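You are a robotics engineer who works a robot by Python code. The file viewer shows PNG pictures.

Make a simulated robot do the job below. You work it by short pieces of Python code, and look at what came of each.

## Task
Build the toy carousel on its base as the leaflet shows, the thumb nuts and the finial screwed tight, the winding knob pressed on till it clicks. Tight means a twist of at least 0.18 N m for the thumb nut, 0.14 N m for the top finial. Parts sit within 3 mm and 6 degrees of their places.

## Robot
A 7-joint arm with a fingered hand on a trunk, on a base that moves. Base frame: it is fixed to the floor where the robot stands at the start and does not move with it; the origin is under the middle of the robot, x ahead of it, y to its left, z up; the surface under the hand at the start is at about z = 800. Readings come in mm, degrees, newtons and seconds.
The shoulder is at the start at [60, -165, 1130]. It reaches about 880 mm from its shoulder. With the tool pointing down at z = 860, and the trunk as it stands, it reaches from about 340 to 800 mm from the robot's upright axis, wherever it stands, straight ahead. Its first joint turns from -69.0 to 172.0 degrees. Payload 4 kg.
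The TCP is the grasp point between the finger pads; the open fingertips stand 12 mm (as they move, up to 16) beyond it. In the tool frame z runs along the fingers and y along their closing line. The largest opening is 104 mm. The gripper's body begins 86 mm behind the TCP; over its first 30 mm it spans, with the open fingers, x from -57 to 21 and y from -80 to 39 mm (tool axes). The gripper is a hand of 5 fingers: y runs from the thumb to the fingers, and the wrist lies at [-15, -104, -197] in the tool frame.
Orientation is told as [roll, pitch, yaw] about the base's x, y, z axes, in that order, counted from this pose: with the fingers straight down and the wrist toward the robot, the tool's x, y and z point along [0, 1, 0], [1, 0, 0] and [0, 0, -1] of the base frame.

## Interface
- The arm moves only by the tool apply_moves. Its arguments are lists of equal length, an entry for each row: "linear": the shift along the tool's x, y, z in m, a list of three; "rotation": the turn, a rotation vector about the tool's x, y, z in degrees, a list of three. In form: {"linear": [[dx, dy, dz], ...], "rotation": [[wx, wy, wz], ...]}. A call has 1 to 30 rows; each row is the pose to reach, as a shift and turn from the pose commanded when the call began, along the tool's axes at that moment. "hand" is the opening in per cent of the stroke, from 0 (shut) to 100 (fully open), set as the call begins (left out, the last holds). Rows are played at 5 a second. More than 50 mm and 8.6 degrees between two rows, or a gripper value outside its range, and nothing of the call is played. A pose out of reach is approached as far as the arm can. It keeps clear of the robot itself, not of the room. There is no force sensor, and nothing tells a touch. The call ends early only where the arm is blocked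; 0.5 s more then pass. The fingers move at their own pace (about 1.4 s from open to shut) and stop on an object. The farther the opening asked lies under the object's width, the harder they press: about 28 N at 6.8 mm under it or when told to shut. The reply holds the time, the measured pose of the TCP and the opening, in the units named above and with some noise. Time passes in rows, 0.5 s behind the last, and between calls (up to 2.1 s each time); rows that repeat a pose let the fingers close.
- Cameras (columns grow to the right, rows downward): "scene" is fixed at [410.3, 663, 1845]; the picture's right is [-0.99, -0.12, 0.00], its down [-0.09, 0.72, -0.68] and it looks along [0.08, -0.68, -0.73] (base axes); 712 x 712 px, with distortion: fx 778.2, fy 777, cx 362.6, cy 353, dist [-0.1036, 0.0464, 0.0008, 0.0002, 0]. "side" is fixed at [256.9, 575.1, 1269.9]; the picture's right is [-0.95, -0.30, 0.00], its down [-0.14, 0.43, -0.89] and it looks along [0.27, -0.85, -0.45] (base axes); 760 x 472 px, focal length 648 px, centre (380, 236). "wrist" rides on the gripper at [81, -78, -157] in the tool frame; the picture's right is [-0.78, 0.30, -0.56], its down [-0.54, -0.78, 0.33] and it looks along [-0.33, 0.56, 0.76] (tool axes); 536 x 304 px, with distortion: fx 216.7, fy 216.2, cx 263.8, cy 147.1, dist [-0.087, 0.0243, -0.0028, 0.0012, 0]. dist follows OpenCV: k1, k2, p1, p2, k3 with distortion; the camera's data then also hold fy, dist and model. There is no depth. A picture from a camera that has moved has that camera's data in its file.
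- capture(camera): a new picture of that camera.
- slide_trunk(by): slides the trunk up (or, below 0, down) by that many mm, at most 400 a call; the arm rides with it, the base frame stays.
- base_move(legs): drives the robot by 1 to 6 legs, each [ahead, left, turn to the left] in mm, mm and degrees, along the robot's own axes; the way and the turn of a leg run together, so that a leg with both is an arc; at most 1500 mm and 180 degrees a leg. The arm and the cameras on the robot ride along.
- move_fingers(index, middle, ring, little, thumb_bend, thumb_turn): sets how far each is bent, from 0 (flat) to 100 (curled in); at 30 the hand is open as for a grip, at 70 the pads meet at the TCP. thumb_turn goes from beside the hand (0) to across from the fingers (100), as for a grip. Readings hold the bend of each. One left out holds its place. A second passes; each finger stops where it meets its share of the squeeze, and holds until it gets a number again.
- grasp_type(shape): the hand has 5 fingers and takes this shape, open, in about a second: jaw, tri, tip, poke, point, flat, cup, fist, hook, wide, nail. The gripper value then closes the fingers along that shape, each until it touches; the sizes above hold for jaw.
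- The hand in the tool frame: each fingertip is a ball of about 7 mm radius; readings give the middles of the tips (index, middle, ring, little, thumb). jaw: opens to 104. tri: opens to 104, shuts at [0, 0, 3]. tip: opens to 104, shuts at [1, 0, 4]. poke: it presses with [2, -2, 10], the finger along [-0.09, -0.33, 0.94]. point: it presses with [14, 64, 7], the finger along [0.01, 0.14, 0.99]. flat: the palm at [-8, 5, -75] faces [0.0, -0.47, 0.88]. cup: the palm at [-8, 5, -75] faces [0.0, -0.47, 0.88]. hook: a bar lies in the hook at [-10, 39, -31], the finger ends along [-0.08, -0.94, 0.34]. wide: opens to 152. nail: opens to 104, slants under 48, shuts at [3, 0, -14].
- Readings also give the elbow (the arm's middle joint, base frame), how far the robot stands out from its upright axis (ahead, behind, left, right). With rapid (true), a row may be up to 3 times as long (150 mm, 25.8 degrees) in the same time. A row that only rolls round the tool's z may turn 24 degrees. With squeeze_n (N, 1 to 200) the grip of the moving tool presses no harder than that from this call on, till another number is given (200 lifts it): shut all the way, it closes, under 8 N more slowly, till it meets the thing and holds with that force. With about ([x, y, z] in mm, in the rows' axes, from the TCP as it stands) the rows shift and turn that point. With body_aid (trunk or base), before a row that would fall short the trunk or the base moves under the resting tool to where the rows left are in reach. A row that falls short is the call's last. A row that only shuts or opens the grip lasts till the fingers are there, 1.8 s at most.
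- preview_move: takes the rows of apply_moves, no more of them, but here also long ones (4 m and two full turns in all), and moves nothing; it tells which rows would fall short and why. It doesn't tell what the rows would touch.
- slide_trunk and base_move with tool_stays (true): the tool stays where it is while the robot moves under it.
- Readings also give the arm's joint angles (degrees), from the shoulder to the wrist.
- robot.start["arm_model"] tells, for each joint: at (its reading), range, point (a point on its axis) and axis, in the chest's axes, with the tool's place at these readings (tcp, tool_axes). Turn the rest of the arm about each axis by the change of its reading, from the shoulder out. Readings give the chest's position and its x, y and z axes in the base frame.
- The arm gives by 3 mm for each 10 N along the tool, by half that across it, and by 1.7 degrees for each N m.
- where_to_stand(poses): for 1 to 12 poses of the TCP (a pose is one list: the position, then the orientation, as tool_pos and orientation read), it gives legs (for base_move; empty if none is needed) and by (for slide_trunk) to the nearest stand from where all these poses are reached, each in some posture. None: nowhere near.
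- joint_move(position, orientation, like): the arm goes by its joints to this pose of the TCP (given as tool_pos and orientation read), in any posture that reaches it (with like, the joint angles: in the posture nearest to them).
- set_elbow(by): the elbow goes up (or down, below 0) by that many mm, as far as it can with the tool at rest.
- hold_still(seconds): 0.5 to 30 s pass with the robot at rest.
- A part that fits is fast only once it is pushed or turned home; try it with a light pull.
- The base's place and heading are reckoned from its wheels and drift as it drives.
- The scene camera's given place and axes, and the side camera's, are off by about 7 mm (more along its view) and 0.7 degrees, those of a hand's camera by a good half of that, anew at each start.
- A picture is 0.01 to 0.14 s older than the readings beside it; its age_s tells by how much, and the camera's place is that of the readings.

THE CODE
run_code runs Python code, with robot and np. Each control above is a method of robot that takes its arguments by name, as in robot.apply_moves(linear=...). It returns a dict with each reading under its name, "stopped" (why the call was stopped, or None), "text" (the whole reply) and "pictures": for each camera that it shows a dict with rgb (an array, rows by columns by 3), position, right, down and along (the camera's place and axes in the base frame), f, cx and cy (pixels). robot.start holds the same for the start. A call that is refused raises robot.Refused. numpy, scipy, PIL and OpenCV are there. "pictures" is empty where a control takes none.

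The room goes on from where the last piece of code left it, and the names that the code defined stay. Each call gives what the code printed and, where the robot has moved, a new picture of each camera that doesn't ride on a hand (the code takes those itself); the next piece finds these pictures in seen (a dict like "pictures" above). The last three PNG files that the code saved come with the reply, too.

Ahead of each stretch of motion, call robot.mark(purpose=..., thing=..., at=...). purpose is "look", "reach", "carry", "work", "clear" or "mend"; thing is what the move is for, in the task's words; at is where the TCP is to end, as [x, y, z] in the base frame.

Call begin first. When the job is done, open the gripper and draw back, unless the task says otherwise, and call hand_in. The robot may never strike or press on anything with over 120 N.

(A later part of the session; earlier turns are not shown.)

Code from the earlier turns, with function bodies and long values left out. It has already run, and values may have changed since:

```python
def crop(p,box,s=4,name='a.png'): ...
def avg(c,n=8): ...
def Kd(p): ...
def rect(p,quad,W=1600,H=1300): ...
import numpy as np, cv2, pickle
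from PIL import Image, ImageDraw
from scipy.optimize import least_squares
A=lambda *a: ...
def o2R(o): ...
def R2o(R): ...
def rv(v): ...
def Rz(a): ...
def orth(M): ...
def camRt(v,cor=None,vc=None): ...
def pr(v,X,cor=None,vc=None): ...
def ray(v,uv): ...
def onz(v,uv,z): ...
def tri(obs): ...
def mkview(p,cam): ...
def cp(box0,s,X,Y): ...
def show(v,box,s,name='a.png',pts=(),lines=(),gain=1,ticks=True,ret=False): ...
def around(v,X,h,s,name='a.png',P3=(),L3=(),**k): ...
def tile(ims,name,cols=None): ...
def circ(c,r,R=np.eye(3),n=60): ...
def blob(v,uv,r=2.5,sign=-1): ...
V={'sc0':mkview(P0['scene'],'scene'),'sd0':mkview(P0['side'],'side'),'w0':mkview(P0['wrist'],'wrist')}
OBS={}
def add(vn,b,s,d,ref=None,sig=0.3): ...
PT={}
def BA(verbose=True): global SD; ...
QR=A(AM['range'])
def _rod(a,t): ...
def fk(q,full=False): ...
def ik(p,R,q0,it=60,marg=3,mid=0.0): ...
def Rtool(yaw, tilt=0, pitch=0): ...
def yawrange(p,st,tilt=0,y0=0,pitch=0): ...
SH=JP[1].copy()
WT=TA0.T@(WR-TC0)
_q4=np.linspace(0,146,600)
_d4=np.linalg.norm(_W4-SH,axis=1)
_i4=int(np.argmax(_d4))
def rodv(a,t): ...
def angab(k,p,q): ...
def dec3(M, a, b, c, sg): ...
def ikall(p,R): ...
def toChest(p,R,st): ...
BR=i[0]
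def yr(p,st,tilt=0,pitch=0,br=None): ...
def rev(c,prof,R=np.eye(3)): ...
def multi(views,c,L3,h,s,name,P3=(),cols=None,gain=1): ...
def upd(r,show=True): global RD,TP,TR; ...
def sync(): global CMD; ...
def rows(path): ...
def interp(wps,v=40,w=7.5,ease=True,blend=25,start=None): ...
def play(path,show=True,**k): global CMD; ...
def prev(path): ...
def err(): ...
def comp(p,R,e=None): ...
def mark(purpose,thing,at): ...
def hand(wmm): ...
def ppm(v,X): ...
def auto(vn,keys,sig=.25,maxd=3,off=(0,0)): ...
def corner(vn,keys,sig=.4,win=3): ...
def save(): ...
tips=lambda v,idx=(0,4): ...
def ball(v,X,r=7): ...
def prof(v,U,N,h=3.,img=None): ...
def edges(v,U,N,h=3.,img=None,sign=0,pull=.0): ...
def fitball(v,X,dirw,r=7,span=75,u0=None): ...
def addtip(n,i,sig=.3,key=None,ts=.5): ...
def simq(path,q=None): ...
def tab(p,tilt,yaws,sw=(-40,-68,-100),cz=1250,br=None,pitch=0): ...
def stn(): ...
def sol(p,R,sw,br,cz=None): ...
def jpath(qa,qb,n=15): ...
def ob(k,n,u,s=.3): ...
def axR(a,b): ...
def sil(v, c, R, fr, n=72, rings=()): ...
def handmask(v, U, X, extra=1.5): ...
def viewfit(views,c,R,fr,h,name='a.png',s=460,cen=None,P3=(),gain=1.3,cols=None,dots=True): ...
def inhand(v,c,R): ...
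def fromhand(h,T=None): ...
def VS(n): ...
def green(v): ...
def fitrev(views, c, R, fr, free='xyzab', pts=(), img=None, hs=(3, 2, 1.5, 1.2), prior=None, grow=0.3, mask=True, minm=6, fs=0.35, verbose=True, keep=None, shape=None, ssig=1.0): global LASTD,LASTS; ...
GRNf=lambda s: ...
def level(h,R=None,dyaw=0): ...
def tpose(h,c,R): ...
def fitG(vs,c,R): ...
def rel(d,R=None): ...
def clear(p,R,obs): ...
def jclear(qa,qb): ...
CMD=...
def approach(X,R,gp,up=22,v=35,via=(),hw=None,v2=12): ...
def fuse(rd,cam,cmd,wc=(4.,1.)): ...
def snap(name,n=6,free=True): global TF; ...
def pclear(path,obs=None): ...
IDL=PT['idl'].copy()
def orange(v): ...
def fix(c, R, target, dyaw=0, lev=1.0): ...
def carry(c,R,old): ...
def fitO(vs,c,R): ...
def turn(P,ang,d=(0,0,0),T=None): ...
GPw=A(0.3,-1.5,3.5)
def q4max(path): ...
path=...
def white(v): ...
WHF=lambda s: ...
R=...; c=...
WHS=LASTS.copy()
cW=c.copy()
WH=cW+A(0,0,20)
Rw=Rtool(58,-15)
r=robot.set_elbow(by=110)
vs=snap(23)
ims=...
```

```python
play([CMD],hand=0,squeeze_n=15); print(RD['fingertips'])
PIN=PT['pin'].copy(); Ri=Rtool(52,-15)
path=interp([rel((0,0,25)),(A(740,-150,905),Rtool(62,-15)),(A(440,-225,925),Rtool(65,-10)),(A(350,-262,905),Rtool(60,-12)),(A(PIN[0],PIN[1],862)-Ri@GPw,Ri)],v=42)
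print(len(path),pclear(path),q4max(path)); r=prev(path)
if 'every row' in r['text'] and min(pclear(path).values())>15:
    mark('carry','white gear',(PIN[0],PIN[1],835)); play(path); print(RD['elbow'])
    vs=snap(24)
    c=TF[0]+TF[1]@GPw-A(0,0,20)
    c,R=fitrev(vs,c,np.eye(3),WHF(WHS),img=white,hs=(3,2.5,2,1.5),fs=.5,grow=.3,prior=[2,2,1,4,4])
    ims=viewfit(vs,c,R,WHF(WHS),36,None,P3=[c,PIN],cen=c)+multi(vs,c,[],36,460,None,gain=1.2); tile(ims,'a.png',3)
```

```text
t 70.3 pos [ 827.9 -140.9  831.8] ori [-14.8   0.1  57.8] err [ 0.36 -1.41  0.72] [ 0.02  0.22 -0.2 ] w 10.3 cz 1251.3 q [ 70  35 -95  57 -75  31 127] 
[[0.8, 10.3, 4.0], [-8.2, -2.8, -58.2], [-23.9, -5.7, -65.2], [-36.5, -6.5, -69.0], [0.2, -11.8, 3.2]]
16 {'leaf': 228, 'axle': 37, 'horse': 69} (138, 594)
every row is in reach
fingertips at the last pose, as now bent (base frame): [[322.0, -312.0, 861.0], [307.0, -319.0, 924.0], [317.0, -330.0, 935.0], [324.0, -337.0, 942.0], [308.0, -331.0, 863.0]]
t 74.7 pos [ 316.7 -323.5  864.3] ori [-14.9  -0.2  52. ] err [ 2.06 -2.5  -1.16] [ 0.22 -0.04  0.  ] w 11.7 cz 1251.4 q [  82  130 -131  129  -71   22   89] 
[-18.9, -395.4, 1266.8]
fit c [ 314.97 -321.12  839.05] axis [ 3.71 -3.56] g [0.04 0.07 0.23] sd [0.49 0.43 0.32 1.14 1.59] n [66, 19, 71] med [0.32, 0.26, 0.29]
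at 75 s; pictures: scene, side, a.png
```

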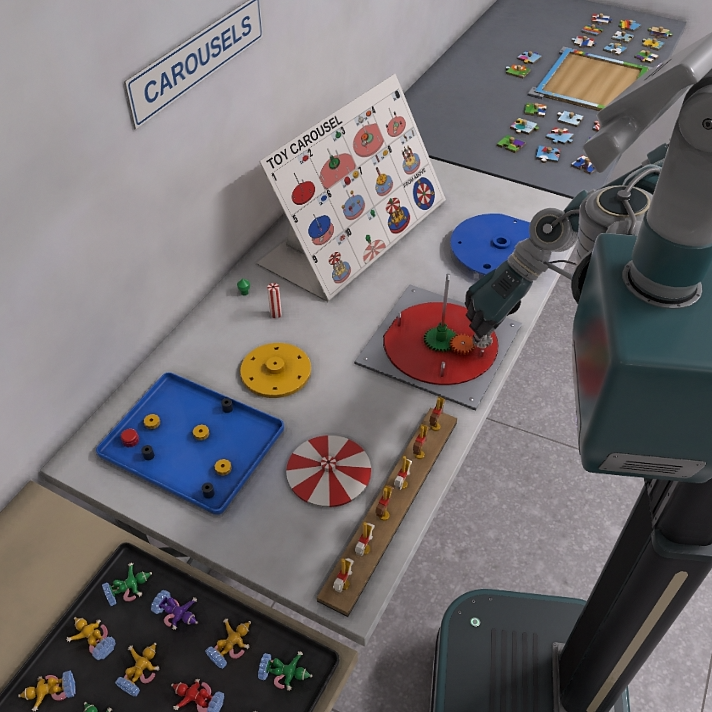

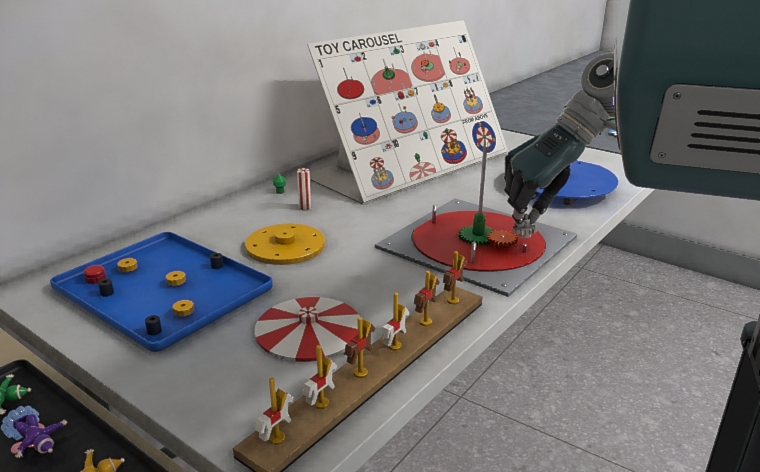

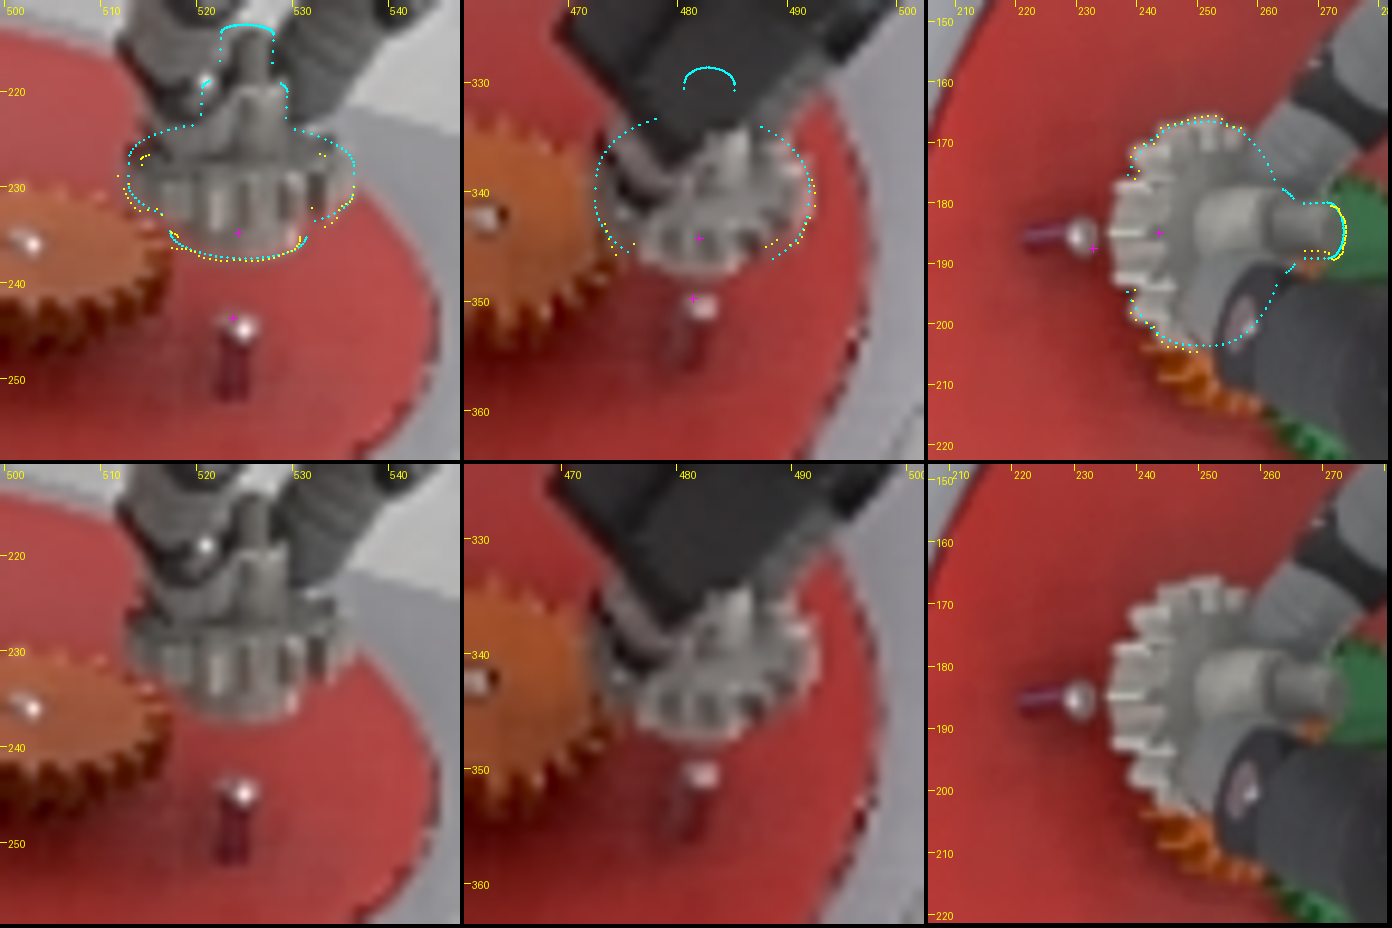

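```python
def grey(v):
    a=v['rgb'].astype(float); return np.clip((a[...,1]+a[...,2])/(2*a[...,0]+10),0,.85)*200
def cblob(v,u,r,img):
    v2=dict(v); v2['rgb']=img[...,None]; return blob(v2,blob(v2,u,r+1,1),r,1)
def align(w,pts,sig=(.1,.1,.1,1.5,1.5,1.5),s=.2):
    f=lambda x:np.r_[np.concatenate([(pr(w,X,vc=x)-u)/s for X,u in pts]),x/A(sig)]
    r=least_squares(f,np.zeros(6)); w['vc']=r.x; print('align',w['R']@r.x[3:],r.x[:3],'res',np.round(r.fun[:2*len(pts)]*s,2))
OBS['pin']={}; PT['pin']=PIN-A(0,0,1.4); ims=[]
for n in ['sd0','sc0','sd21','sc21','w9','w10','w17','w18','w19','w21','w24']:
    v=V[n]; r=2.7*ppm(v,PIN)+.8; u=cblob(v,pr(v,PT['pin']),r,grey(v)); print(n,u-pr(v,PT['pin']))
    if n not in('w10','w24','w18','w19'): ob('pin',n,u,.25 if n[0]=='w' else .35)
    ims.append(show(v,(u[0]-8,u[1]-8,u[0]+8,u[1]+8),14,pts=[u],ret=True,ticks=False))
tile(ims,'a.png',6)
ob('idl','w21',cblob(V['w21'],pr(V['w21'],PT['idl'])-A(1,1),3,grey(V['w21'])),.6)
BA(); print(PT['pin'],PT['idl'],PT['tip'],[V[n]['R']@V[n]['vc'][3:] for n in ('w9','w17','w21')])
PIN=PT['pin'].copy(); w=vs[2]; align(w,[(PIN,cblob(w,(230.8,185.5),3.8,grey(w)))])
def wred(v):
    a=v['rgb'].astype(float); return np.clip((a[...,2]+3)/(a[...,0]+3),0,.95)*200
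c,R=fitrev(vs,c,R,WHF(WHS),img=wred,hs=(2.5,2,1.5),fs=.5,grow=.4,prior=[2,2,1,4,4],mask=('scene',),minm=12)
ims=viewfit(vs,c,R,WHF(WHS),30,'b.png',P3=[c,PIN],cen=c+A(0,0,5))
```

```text
sd0 [ 0.97 -0.69]
sc0 [ 0.53 -0.27]
sd21 [ 0.88 -0.07]
sc21 [0.75 0.19]
w9 [0.06 0.73]
w10 [-0.29  0.76]
w17 [-1.62 -0.55]
w18 [ 0.66 -0.91]
w19 [ 0.05 -0.78]
w21 [-0.26 -1.91]
w24 [-1.25 -2.21]
rms px 0.24935033456269048 n 516 chi 0.224743502038795
scene [-0.11 -0.02 -0.16  2.68 -0.8   7.1 ] +- [0.09 0.08 0.06 1.92 2.06 1.54]
side [ 0.1  -0.2  -0.17  0.81 -2.79 -7.63] +- [0.08 0.08 0.06 1.27 1.31 1.07]
wrist [-0.16 -0.29  0.22 -0.19  1.38 -1.84] +- [0.07 0.07 0.07 0.38 0.35 0.54]
outl [('org_old', 'w5', np.float64(0.94))]
[ 313.21 -322.15  822.11] [ 349.59 -335.26  824.75] [ 389.54 -350.36  972.48] [array([-0.17,  0.32, -0.01]), array([0.43, 0.29, 0.47]), array([-0.2 , -0.9 , -0.02])]
align [ 0.19 -1.73  0.24] [-0.03  0.01 -0.01] res [0.01 0.03]
fit c [ 314.64 -323.26  838.5 ] axis [ 5.1  -1.17] g [0.04 0.12 0.46] sd [0.58 0.39 0.43 1.36 2.06] n [65, 18, 47] med [0.41, 0.27, 0.39]
at 75 s; pictures: a.png, b.png
```

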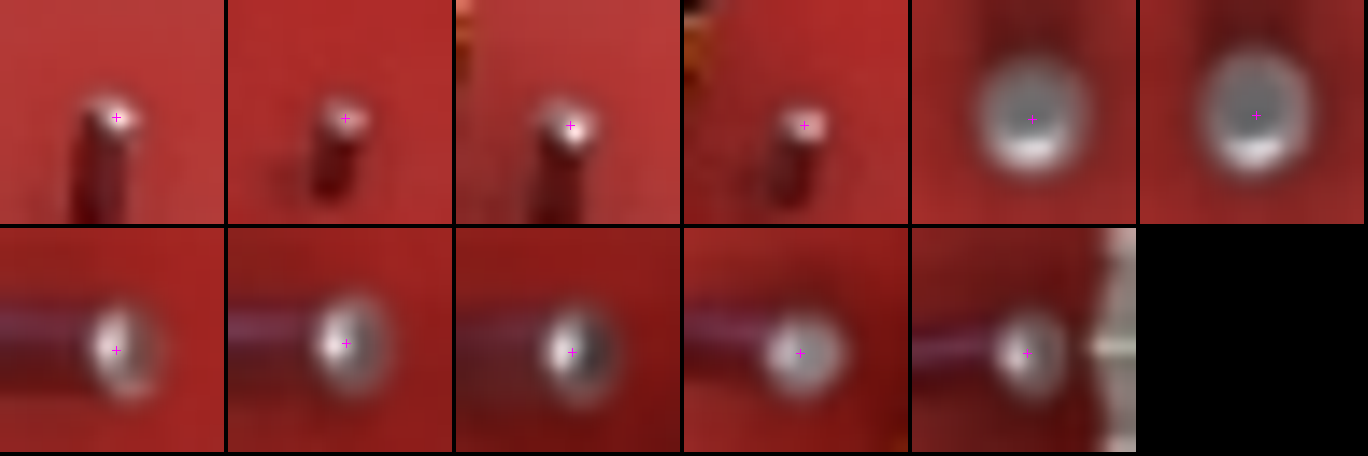

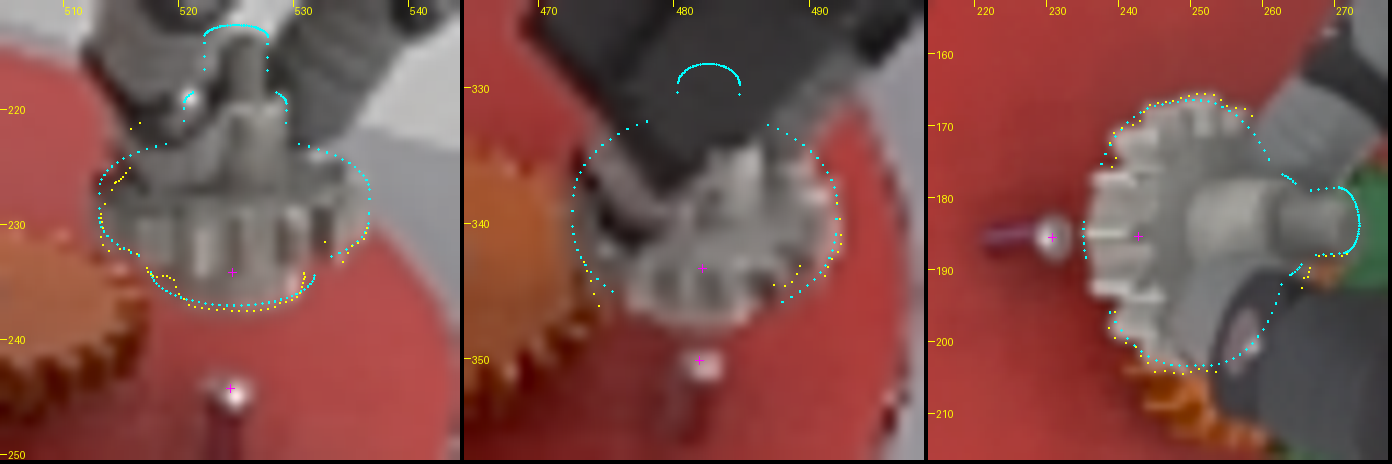

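```python
for n in ['sd0','sc0','sd21','sc21']: OBS['pin'][n]=(OBS['pin'][n][0]-A(.6,0),.35)
BA(False); PIN=PT['pin'].copy(); print(PIN)
c=A(314.8,-323.1,838.7); R=axR(2,3.8); print(np.degrees(R[:2,2]))
old=CMD; T=fix(c,R,A(313.8,-322.2,827))
play([(T[0]+A(0,0,z),T[1]) for z in (7,2,0,-1.5,-3,-5,-7,-9)]); c,R=carry(c,R,old); print(c)
vs=snap(25,free=False)
c,R=fitrev(vs,c,R,WHF(WHS),img=wred,hs=(2.5,2,1.5),fs=.5,grow=.4,prior=[2,2,1,4,4],mask=('scene',),minm=12)
ims=viewfit(vs,c,R,WHF(WHS),36,None,P3=[c,PIN],cen=c+A(0,0,5))+multi(vs,c+A(0,0,5),[],36,460,None,gain=1.2); tile(ims,'a.png',3)
```

```text
[ 313.43 -322.15  821.98]
[ 3.8 -2. ]
t 76.7 pos [ 312.4 -320.5  844.8] ori [-19.1  -1.   52. ] err [ 0.53 -1.33  0.2 ] [ 0.26 -0.05 -0.03] w 11.6 cz 1251.4 q [  87  133 -139  128  -71   18   81] 
[ 313.8 -322.2  818. ]
fit c [ 312.57 -321.38  819.3 ] axis [1.89 0.48] g [0.12 0.2  0.  ] sd [0.38 0.39 0.23 1.06 1.24] n [94, 14, 90] med [0.26, 0.23, 0.47]
at 77 s; pictures: scene, side, a.png
```

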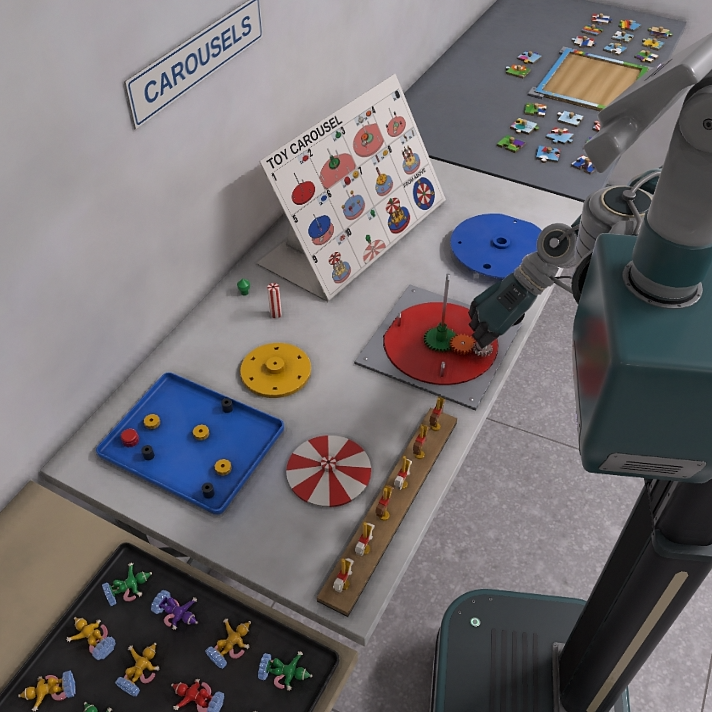

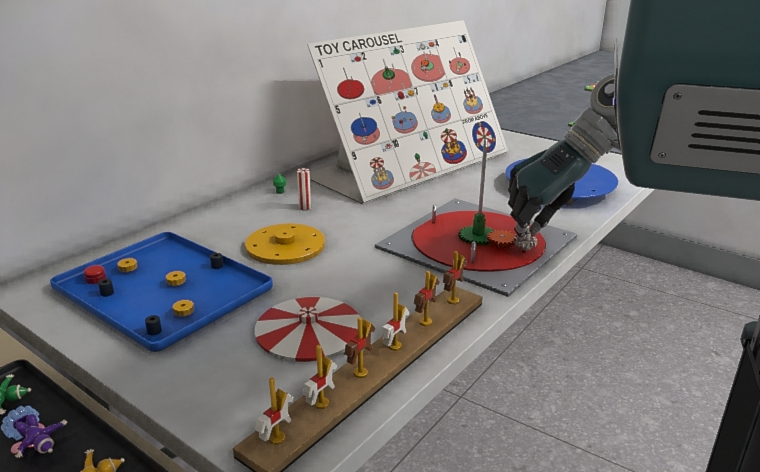

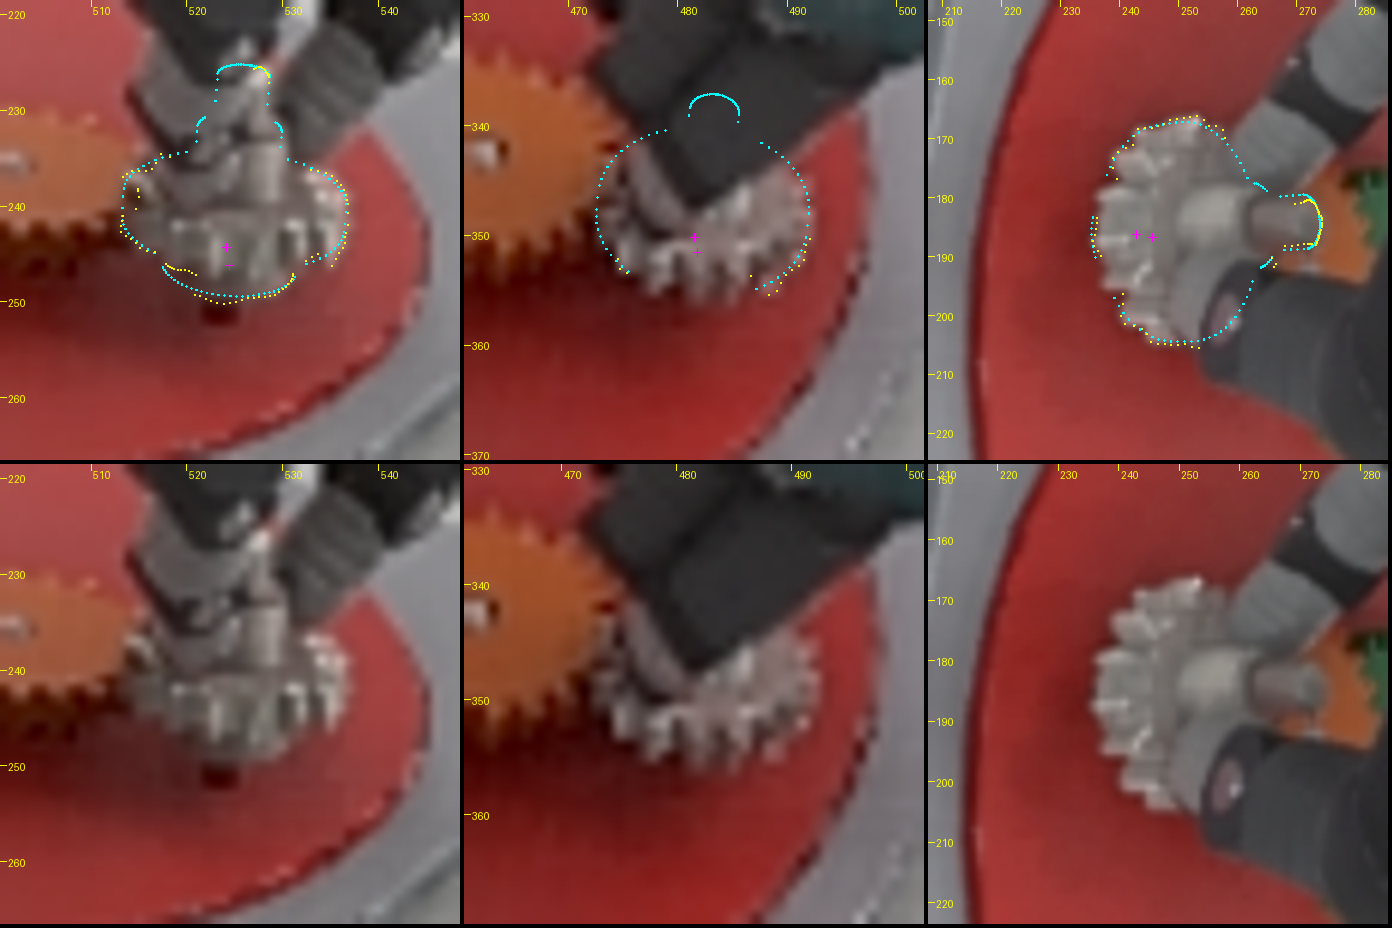

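```python
old=CMD
play([turn(PIN,a,(0,0,-z)) for z,a in [(1.5,0),(2.5,6),(3.2,12),(3.7,5),(4.2,-3),(4.7,-10),(5.8,-4),(7.2,0),(8,0)]]); c,R=carry(c,R,old); print(c)
vs=snap(26,free=False)
c,R=fitrev(vs,c,R,WHF(WHS),img=wred,hs=(2.5,2,1.5),fs=.5,grow=.4,prior=[2,2,3,4,4],mask=('scene',),minm=12)
ims=viewfit(vs,c,R,WHF(WHS),36,None,P3=[c,PIN],cen=c+A(0,0,10))+multi(vs,c+A(0,0,10),[],36,460,None,gain=1.2); tile(ims,'a.png',3)
```

```text
t 79.0 pos [ 312.4 -318.7  837.7] ori [-19.3  -0.7  52. ] err [0.53 0.47 1.1 ] [-0.1  -0.02 -0.03] w 12.7 cz 1255.0 q [  88  132 -141  126  -72   16   81] 
[ 312.57 -321.38  811.3 ]
fit c [ 312.9  -320.03  812.2 ] axis [2.13 0.86] g [-0.09 -0.02 -0.07] sd [0.42 0.4  0.29 0.9  1.45] n [87, 12, 92] med [0.54, 0.36, 0.28]
at 79 s; pictures: scene, side, a.png
```

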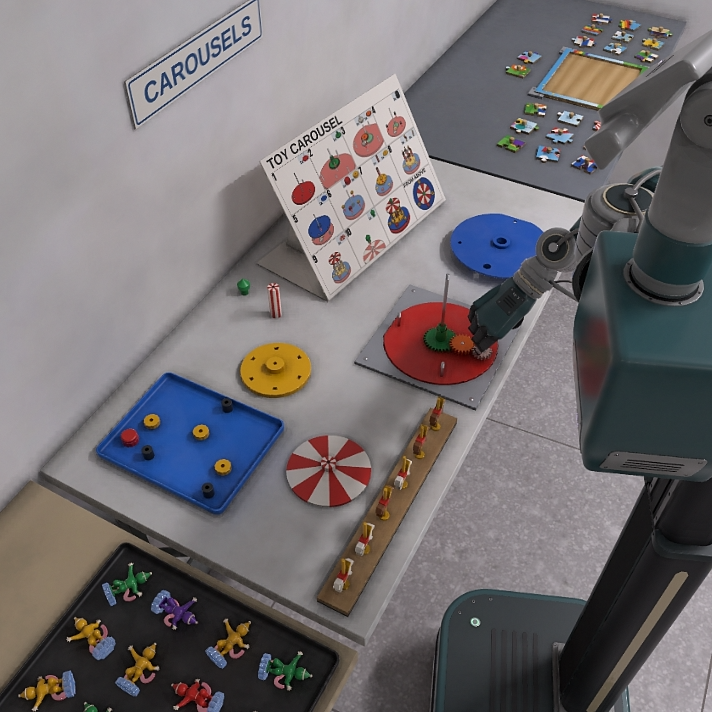

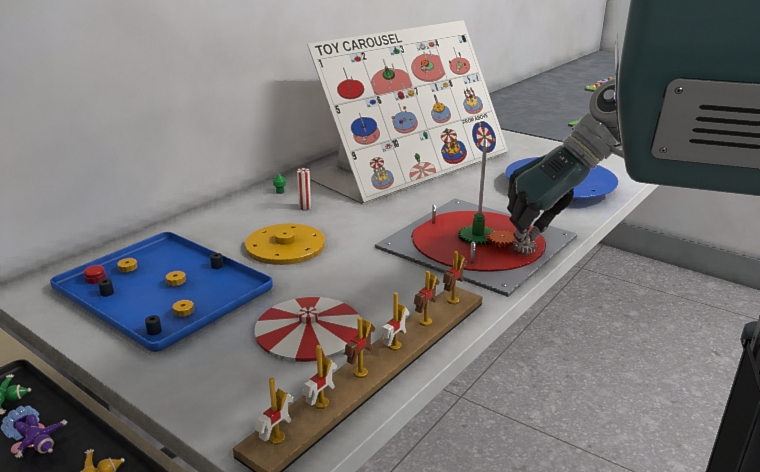

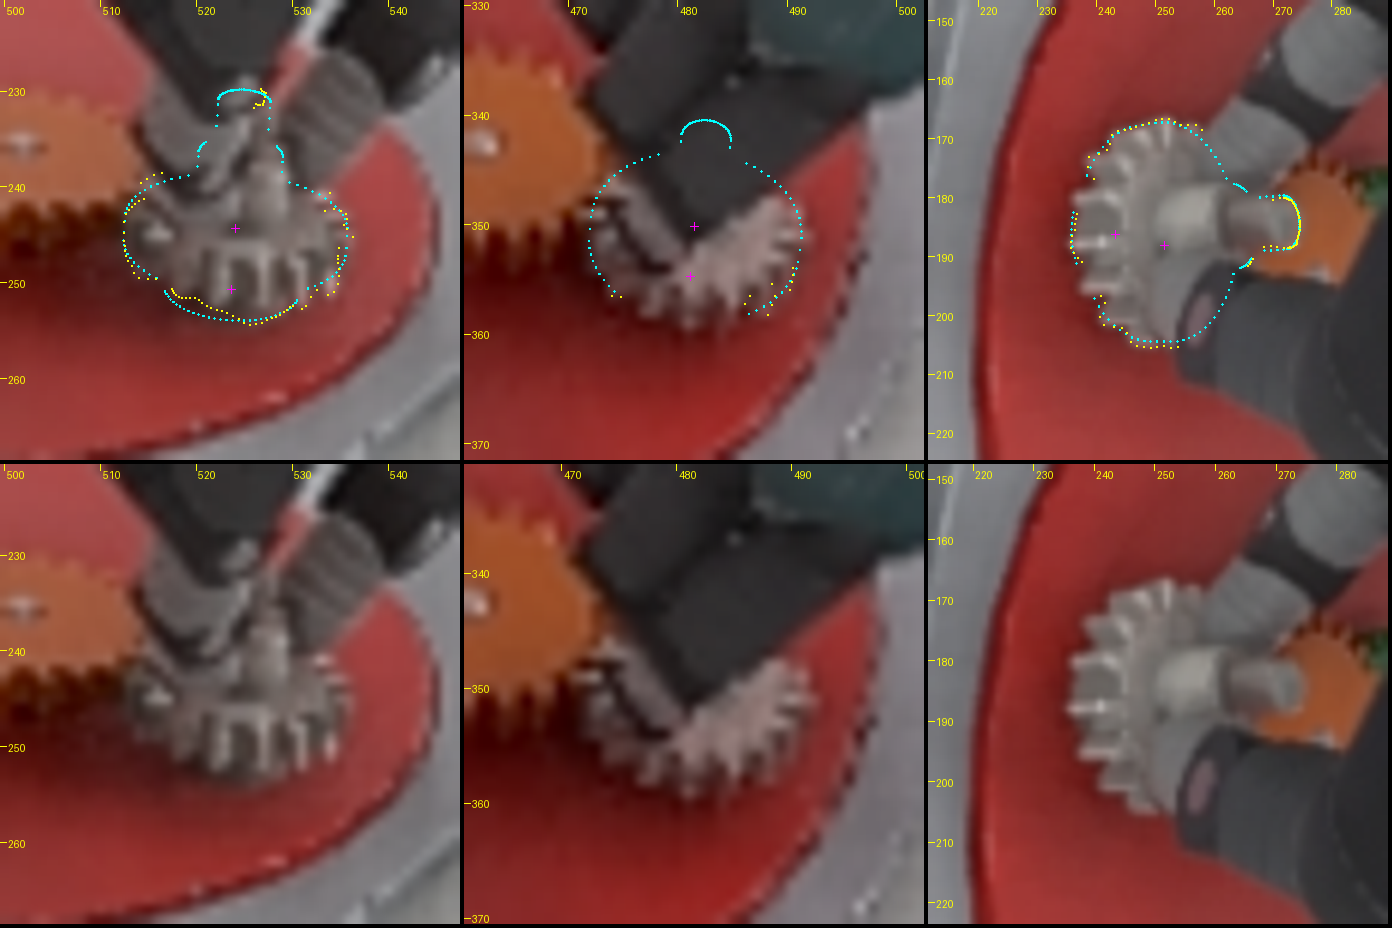

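```python
mark('clear','white gear',(335,-285,895))
z=CMD[1][:,2]
play([CMD,CMD]+interp([rel(-25*z),(A(335,-285,900),Rtool(60,-8))],v=25),hand=hand(30))
vs=snap(27); print(RD['elbow'])
tile(multi(vs,IDL,[],70,600,None,P3=[IDL,PT['pin']+A(0,0,23)],gain=1.2),'a.png',2)
def sim(path,step=2):
    o=simq(path); 
    el=A([x[2] for x in o]); q=A([x[0] for x in o]); mar=np.minimum(q-QR[:,0],QR[:,1]-q)
    print('end q',np.round(q[-1]).astype(int),'min margins',np.round(mar.min(0)).astype(int),'elbow-axle',round(np.linalg.norm(el-PT['tip'],axis=1).min()),'elbow end',el[-1],'err',round(max(x[1] for x in o),1),pclear(path))
for k in ['s2','s3','s1']:
  for yw in (45,60,75):
    S=PT[k]+A(0,0,-6); Rs=Rtool(yw,0)
    path=interp([(A(440,-220,925),Rtool(65,0)),(S+A(-50,-15,85),Rs),(S+A(0,0,28),Rs)],v=45); print(k,yw); sim(path)
```

```text
t 81.9 pos [ 335.5 -284.   901.6] ori [-8.   0.2 59.8] err [0.5 1.  1.6] [-0.17  0.1  -0.2 ] w 31.9 cz 1252.6 q [  74  123 -118  134  -72   29  101] 
[22.1, -417.4, 1291.5]
s2 45
end q [  34   15  -33   81 -140   67  163] min margins [91 29 32 11 24 37  1] elbow-axle 83 elbow end [ 385.83 -204.35  989.07] err 0.0 {'leaf': 283, 'axle': 38, 'horse': 72}
s2 60
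end q [ 63  30 -83  74 -97  42 158] min margins [93 29 32 11 61 69  1] elbow-axle 175 elbow end [ 457.53 -279.07 1118.11] err 0.0 {'leaf': 283, 'axle': 38, 'horse': 72}
s2 75
end q [ 70  27 -93  67 -73  43 130] min margins [93 29 32 11 78 72 22] elbow-axle 213 elbow end [ 477.1  -264.46 1146.32] err 0.0 {'leaf': 282, 'axle': 38, 'horse': 72}
s3 45
end q [ 72  47 -98  76 -81  31 154] min margins [92 28 32 11 76 78  8] elbow-axle 202 elbow end [ 416.59 -362.04 1172.79] err 0.0 {'leaf': 208, 'axle': 38, 'horse': 72}
s3 60
end q [ 71  45 -95  68 -64  41 126] min margins [93 28 32 11 87 74 33] elbow-axle 197 elbow end [ 425.86 -349.97 1165.72] err 0.0 {'leaf': 195, 'axle': 38, 'horse': 72}
s3 75
end q [ 71  40 -94  58 -56  52 105] min margins [93 28 32 11 87 63 42] elbow-axle 197 elbow end [ 441.61 -329.79 1161.16] err 0.0 {'leaf': 188, 'axle': 38, 'horse': 72}
s1 45
end q [ 70  19 -90  40 -77  39 145] min margins [92 28 32 11 72 76  3] elbow-axle 230 elbow end [ 494.68 -215.15 1143.16] err 0.0 {'leaf': 261, 'axle': 38, 'horse': 72}
s1 60
end q [ 70  11 -86  21 -63  52 114] min margins [92 28 32 11 82 63 24] elbow-axle 227 elbow end [ 503.95 -168.39 1141.5 ] err 0.0 {'leaf': 252, 'axle': 38, 'horse': 72}
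s1 75
end q [ 71   6 -87  11 -56  61  95] min margins [92 28 32  9 86 50 35] elbow-axle 225 elbow end [ 507.75 -141.54 1145.45] err 14.3 {'leaf': 244, 'axle': 38, 'horse': 72}
at 82 s; pictures: scene, side, a.png
```

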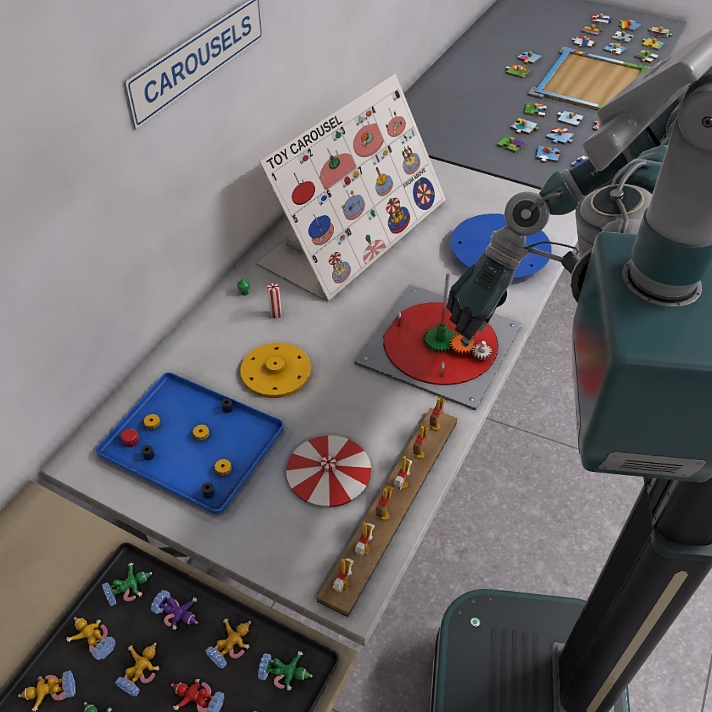

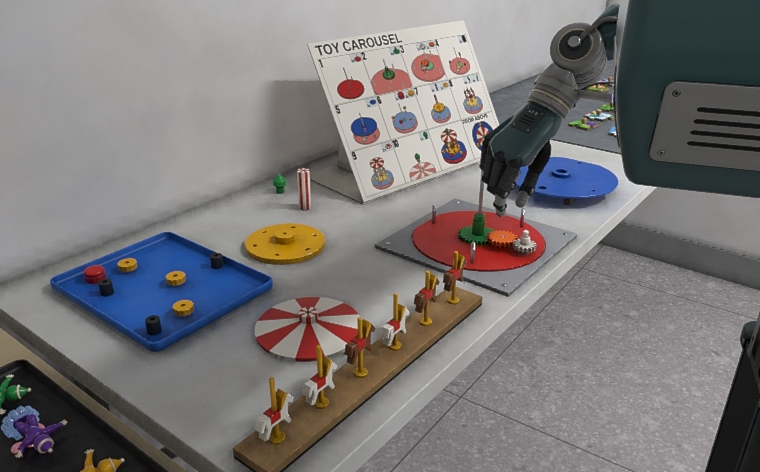

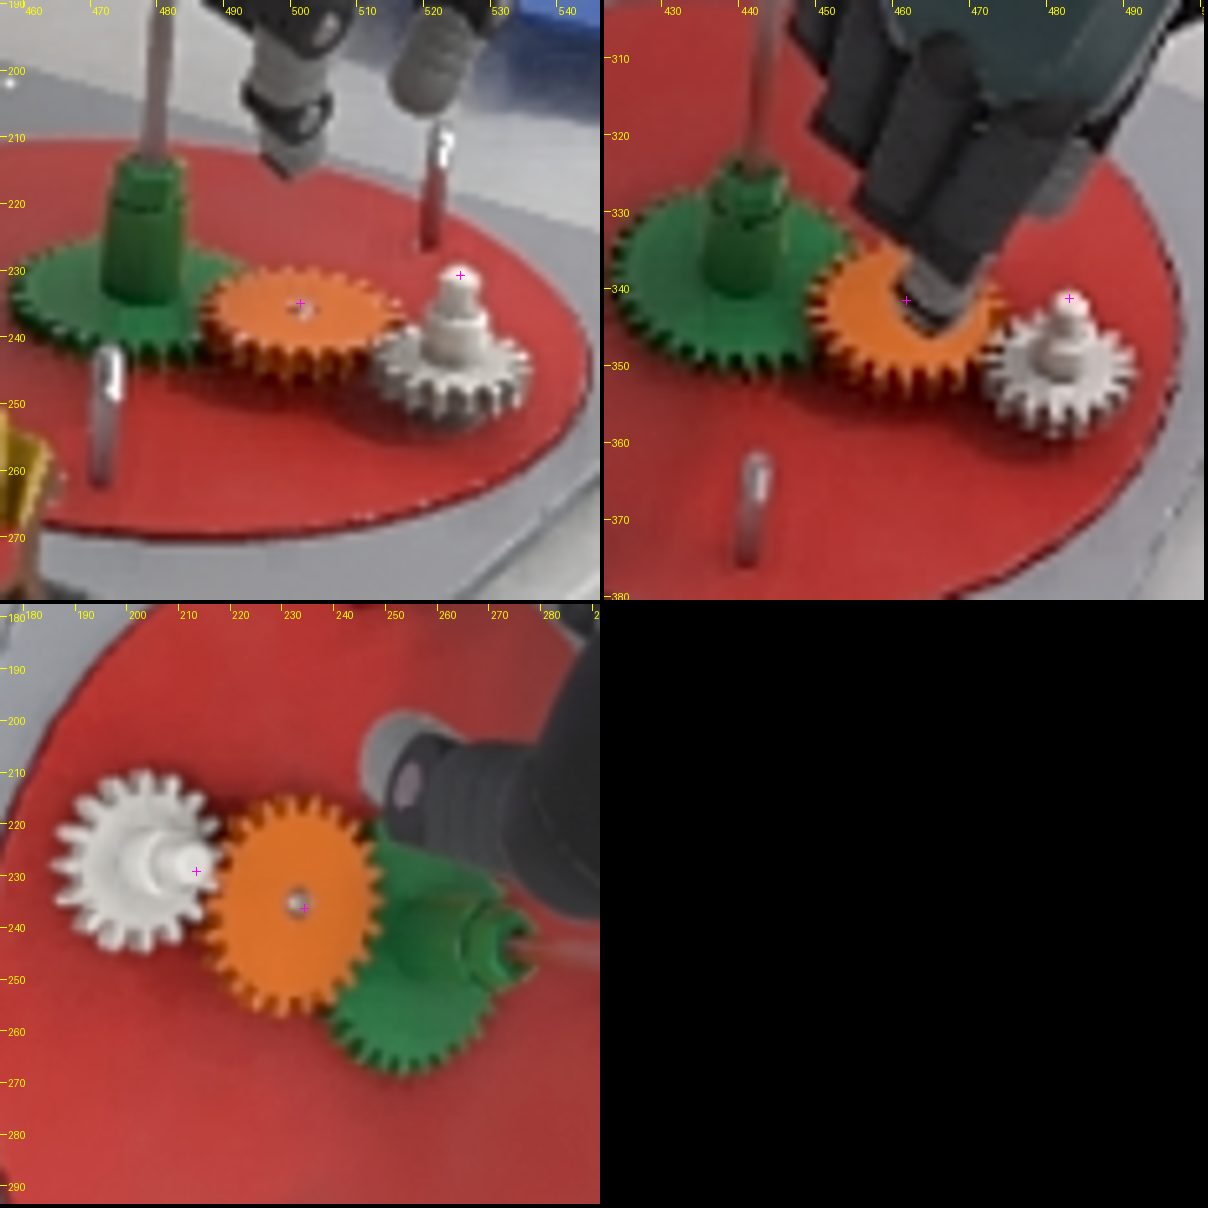

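```python
c=A(RD['chest position'])
W1=(A(450,-215,935),Rtool(62,0)); path=interp([W1],v=45); sim(path); qa=simq(path)[-1][0]
for k in ['s2','s3']:
  for yw in (20,40):
    for sw in (-88,-100,-112):
        Hh=PT[k]+A(-20,-10,95); q,m=sol(Hh,Rtool(yw,0),sw,BR^1); print(k,yw,sw,np.round(q),round(m),np.round(jpath(qa,q)),np.round(jclear(qa,q)))
```

```text
end q [  75   98 -101  129  -79   38  135] min margins [95 27 31 11 85 77 37] elbow-axle 382 elbow end [ 159.26 -465.18 1254.79] err 0.0 {'leaf': 285, 'axle': 38, 'horse': 73}
s2 20 -88 [ 74.  36. -92.  98.  45. -56.  55.] 46 [112.   0. 411. 918.] [276.  88.]
s2 20 -100 [  84.   34. -106.   98.   48.  -50.   63.] 41 [ 89.   0. 411. 918.] [276.  88.]
s2 20 -112 [  94.   31. -119.   98.   49.  -43.   72.] 28 [ 71.   0. 411. 918.] [278.  88.]
s2 40 -88 [ 73.  38. -90.  94.  61. -46.  24.] 50 [116.   0. 411. 918.] [267.  88.]
s2 40 -100 [  84.   37. -105.   94.   65.  -38.   31.] 42 [ 90.   0. 411. 918.] [267.  88.]
s2 40 -112 [  93.   33. -119.   94.   67.  -30.   37.] 28 [ 67.   0. 411. 918.] [268.  88.]
s3 20 -88 [ 66.  56. -81.  96.  59. -47.  28.] 48 [104.   0. 312. 919.] [239.  88.]
s3 20 -100 [  81.   55. -102.   96.   61.  -39.   35.] 45 [ 85.   0. 326. 919.] [240.  88.]
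s3 20 -112 [  95.   52. -121.   96.   63.  -31.   43.] 26 [ 80.   0. 348. 919.] [242.  88.]
s3 40 -88 [ 67.  55. -80.  89.  82. -44.  -8.] 55 [106.   0. 299. 919.] [216.  88.]
s3 40 -100 [  81.   55. -101.   89.   89.  -35.   -7.] 46 [ 82.   0. 313. 919.] [217.  88.]
s3 40 -112 [  94.   52. -120.   89.   99.  -27.   -9.] 27 [ 73.   0. 335. 919.] [217.  88.]
at 82 s; pictures: none, as the robot has not moved
```

```python
def jmove(p,R,sw,br=BR^1,minclear=25):
    global CMD
    qa=A(RD['joint angles']); q,m=sol(A(p),R,sw,br); jc=jclear(qa,q); print('jmove',np.round(q),round(m),np.round(jpath(qa,q)),np.round(jc))
    if jc.min()<minclear: raise Exception('not clear')
    r=robot.joint_move(position=A(p).tolist(),orientation=R2o(R).tolist(),like=q.tolist()); CMD=(A(p),R); upd(r)
GPs=A(0.4,-1.0,3.6)
S=PT['s2']+A(0,0,-5); Rs=Rtool(-17,-8)
mark('reach','spacer',S)
play(path,hand=hand(30))
jmove(S-Rs@GPs+A(-5,-5,60),Rs,-96)
play(interp([(S-Rs@GPs+A(0,0,22),Rs)],v=25))
vs=snap(28)
def look(vs,X,h=32,name='b.png',P3=(),L3=(),gain=1.4,s=460):
    tile([around(v,X,int(h*ppm(v,X))+1,s/(2*int(h*ppm(v,X))+2),ret=True,L3=[ball(v,t) for t in tips(v,(0,4) if RD['shape']=='tip' else (0,1,4))]+list(L3),P3=P3,gain=gain) for v in vs],name)
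look(vs,S+A(0,0,10),P3=[PT['s2']],L3=[circ(PT['s2'],8.7)])
```

```text
t 83.5 pos [ 451.9 -216.5  934. ] ori [ 0.1 -0.1 62.1] err [ 1.9 -1.5 -1. ] [0.14 0.04 0.1 ] w 31.9 cz 1255.0 q [  75   98 -102  129  -80   38  136] 
jmove [  78.   18. -104.   85.   42.  -80.   94.] 35 [120.   0. 408. 880.] [267.  89.]
t 87.6 pos [725.2  21.  882.6] ori [ -8.1   0.3 -17.1] err [-0.17 -0.01  0.63] [-0.01  0.32 -0.1 ] w 32.0 cz 1253.5 q [  79   19 -105   87   42  -81   95] 
t 88.5 pos [728.2  25.9 844.3] ori [ -8.1   0.3 -17.2] err [-2.17 -0.11  0.33] [-0.01  0.32 -0.2 ] w 32.0 cz 1253.5 q [  75   16 -105   82   39  -78   95]
at 89 s; pictures: scene, side, b.png
```

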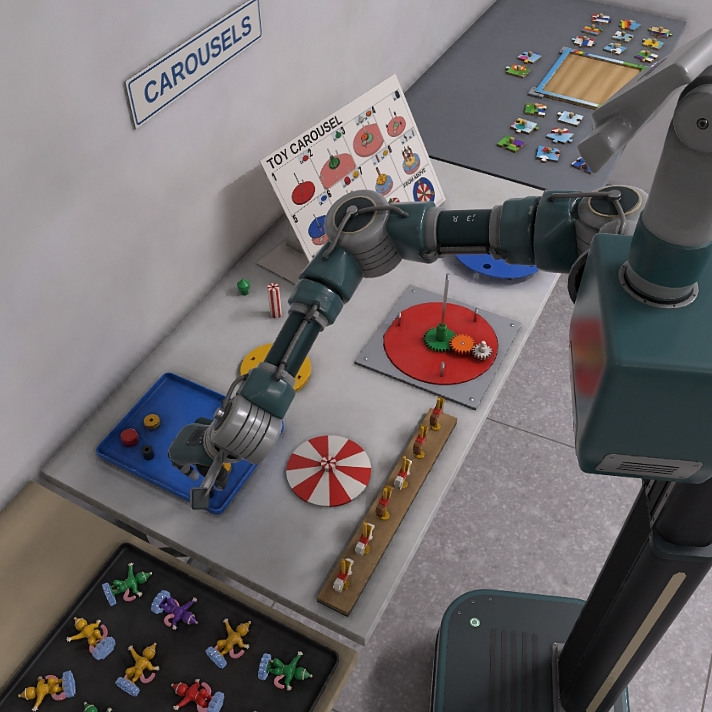

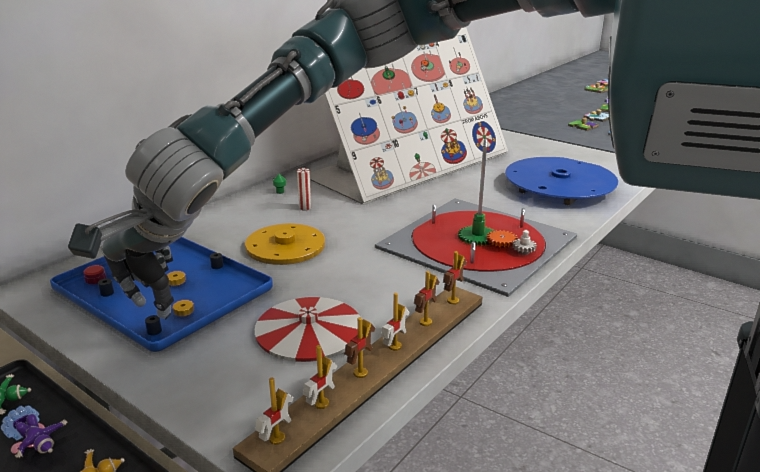

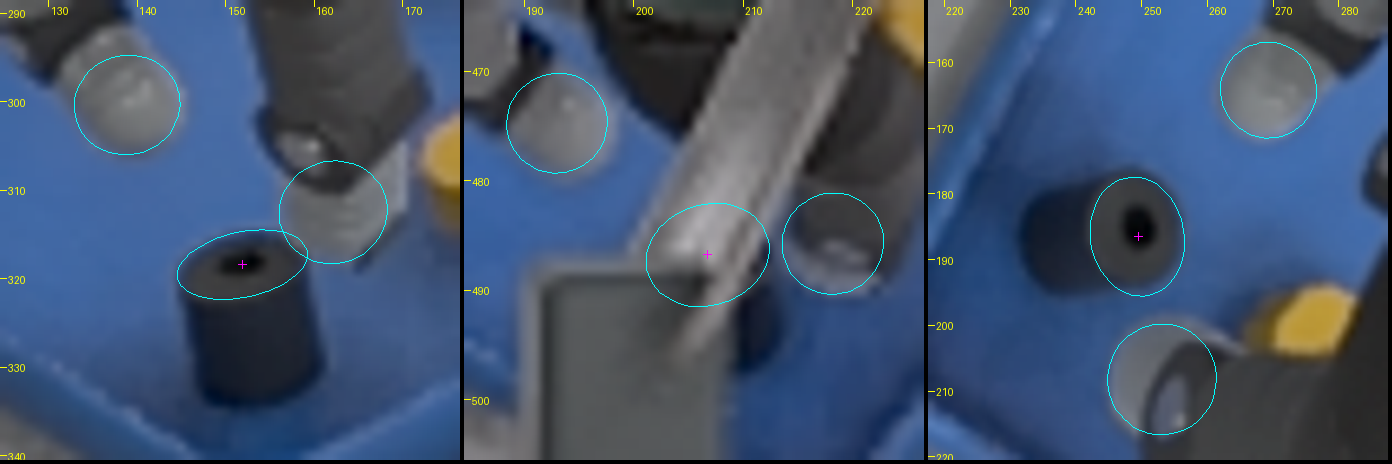

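```python
def seen_at(w,X,r=3.5):
    u=pr(w,X); rr=r*ppm(w,X)+1; u2=blob(w,blob(w,u,rr+1),rr); Y=onz(w,u2,X[2])+(w['cmd'][0]-w['T'][0])*A(1,1,0); print('seen',Y-X); return Y
Y=seen_at(vs[2],PT['s2']); S=(Y*.7+PT['s2']*.3)+A(0,0,-5)
play(interp([(S-Rs@GPs,Rs)],v=12)); vs=snap(29); u=seen_at(vs[2],PT['s2'])
if np.linalg.norm(u-S-A(0,0,5))<2.5:
    play([CMD],hand=0,squeeze_n=15); print(RD['fingertips']); vs=snap(30)
look(vs,S+A(0,0,3),P3=[PT['s2']],L3=[circ(PT['s2'],9)])
STF=[(2.9,-12,2.9,-1),(2.9,-1,2,0)]; ST={}; ims=[]
for k,ns in [('stA',['sd0','sc0','sd27','sc27','w6','w9','w11']),('stB',['sd0','sd27','sc6','sc27','w11']),('stC',['sd0','sc0','sd21','sc6','w6','w9','w11'])]:
    vv=[V[n] for n in ns]
    c,R=fitrev(vv,PT[k]+A(0,0,1),np.eye(3),STF,free='xyz',hs=(2,1.5,1),fs=.4,grow=.3,mask=False,keep=lambda v,L,U,N:L[:,2]>-11.5,minm=8); ST[k]=c
    ims+=viewfit(vv,c,R,STF,16,None,s=200,cen=c-A(0,0,8))+[Image.new('RGB',(5,5))]*(7-len(vv))
tile(ims,'a.png',7)
for k in ST: d=ST[k]-PT['tip']; print(k,ST[k],np.hypot(*d[:2]),np.degrees(np.arctan2(d[1],d[0])))
```

```text
seen [1.99 0.08 0.  ]
t 89.5 pos [731.   26.9 822.5] ori [ -8.1   0.3 -17.1] err [-0.76  0.84  0.53] [-0.01  0.32 -0.1 ] w 32.0 cz 1251.7 q [  74   15 -107   78   38  -75   96] 
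seen [ 1.47 -0.3   0.  ]
t 90.8 pos [731.3  26.8 822.7] ori [ -8.1   0.3 -17.1] err [-0.46  0.74  0.73] [-0.01  0.32 -0.1 ] w 15.4 cz 1251.7 q [  74   15 -107   78   38  -75   96] 
[[1.0, 13.0, 3.1], [-8.5, -4.5, -48.7], [-24.9, -6.2, -56.5], [-35.7, -8.2, -63.0], [0.3, -13.9, 2.1]]
<string>:32: RuntimeWarning: invalid value encountered in sqrt
fit c [ 381.88 -278.67  417.66] axis [0. 0.] g [-0. -0.  0. -0. -0. -0.  0.] sd [     nan      nan 1.09e+09] n [1, 1] med [0.02, 0.02] 
fit c [ 467.54 -367.45  201.33] axis [0. 0.] g [-0. -0.  0.  0.  0.] sd None n [] med [] 
fit c [ 327.79 -389.55  677.02] axis [0. 0.] g [ 0.  0. -0. -0.  0.  0.  0.] sd [1.39e+07 1.79e+08 1.39e+08] n [2, 0, 2, 0] med [0.54, 0.55] 
stA [ 381.88 -278.67  417.66] 72.03151116383434 95.95785595767293
stB [ 467.54 -367.45  201.33] 80.04701226110542 -12.359936294010492
stC [ 327.79 -389.55  677.02] 73.00531287400071 -147.49206686557113
at 91 s; pictures: scene, side, b.png, a.png
```

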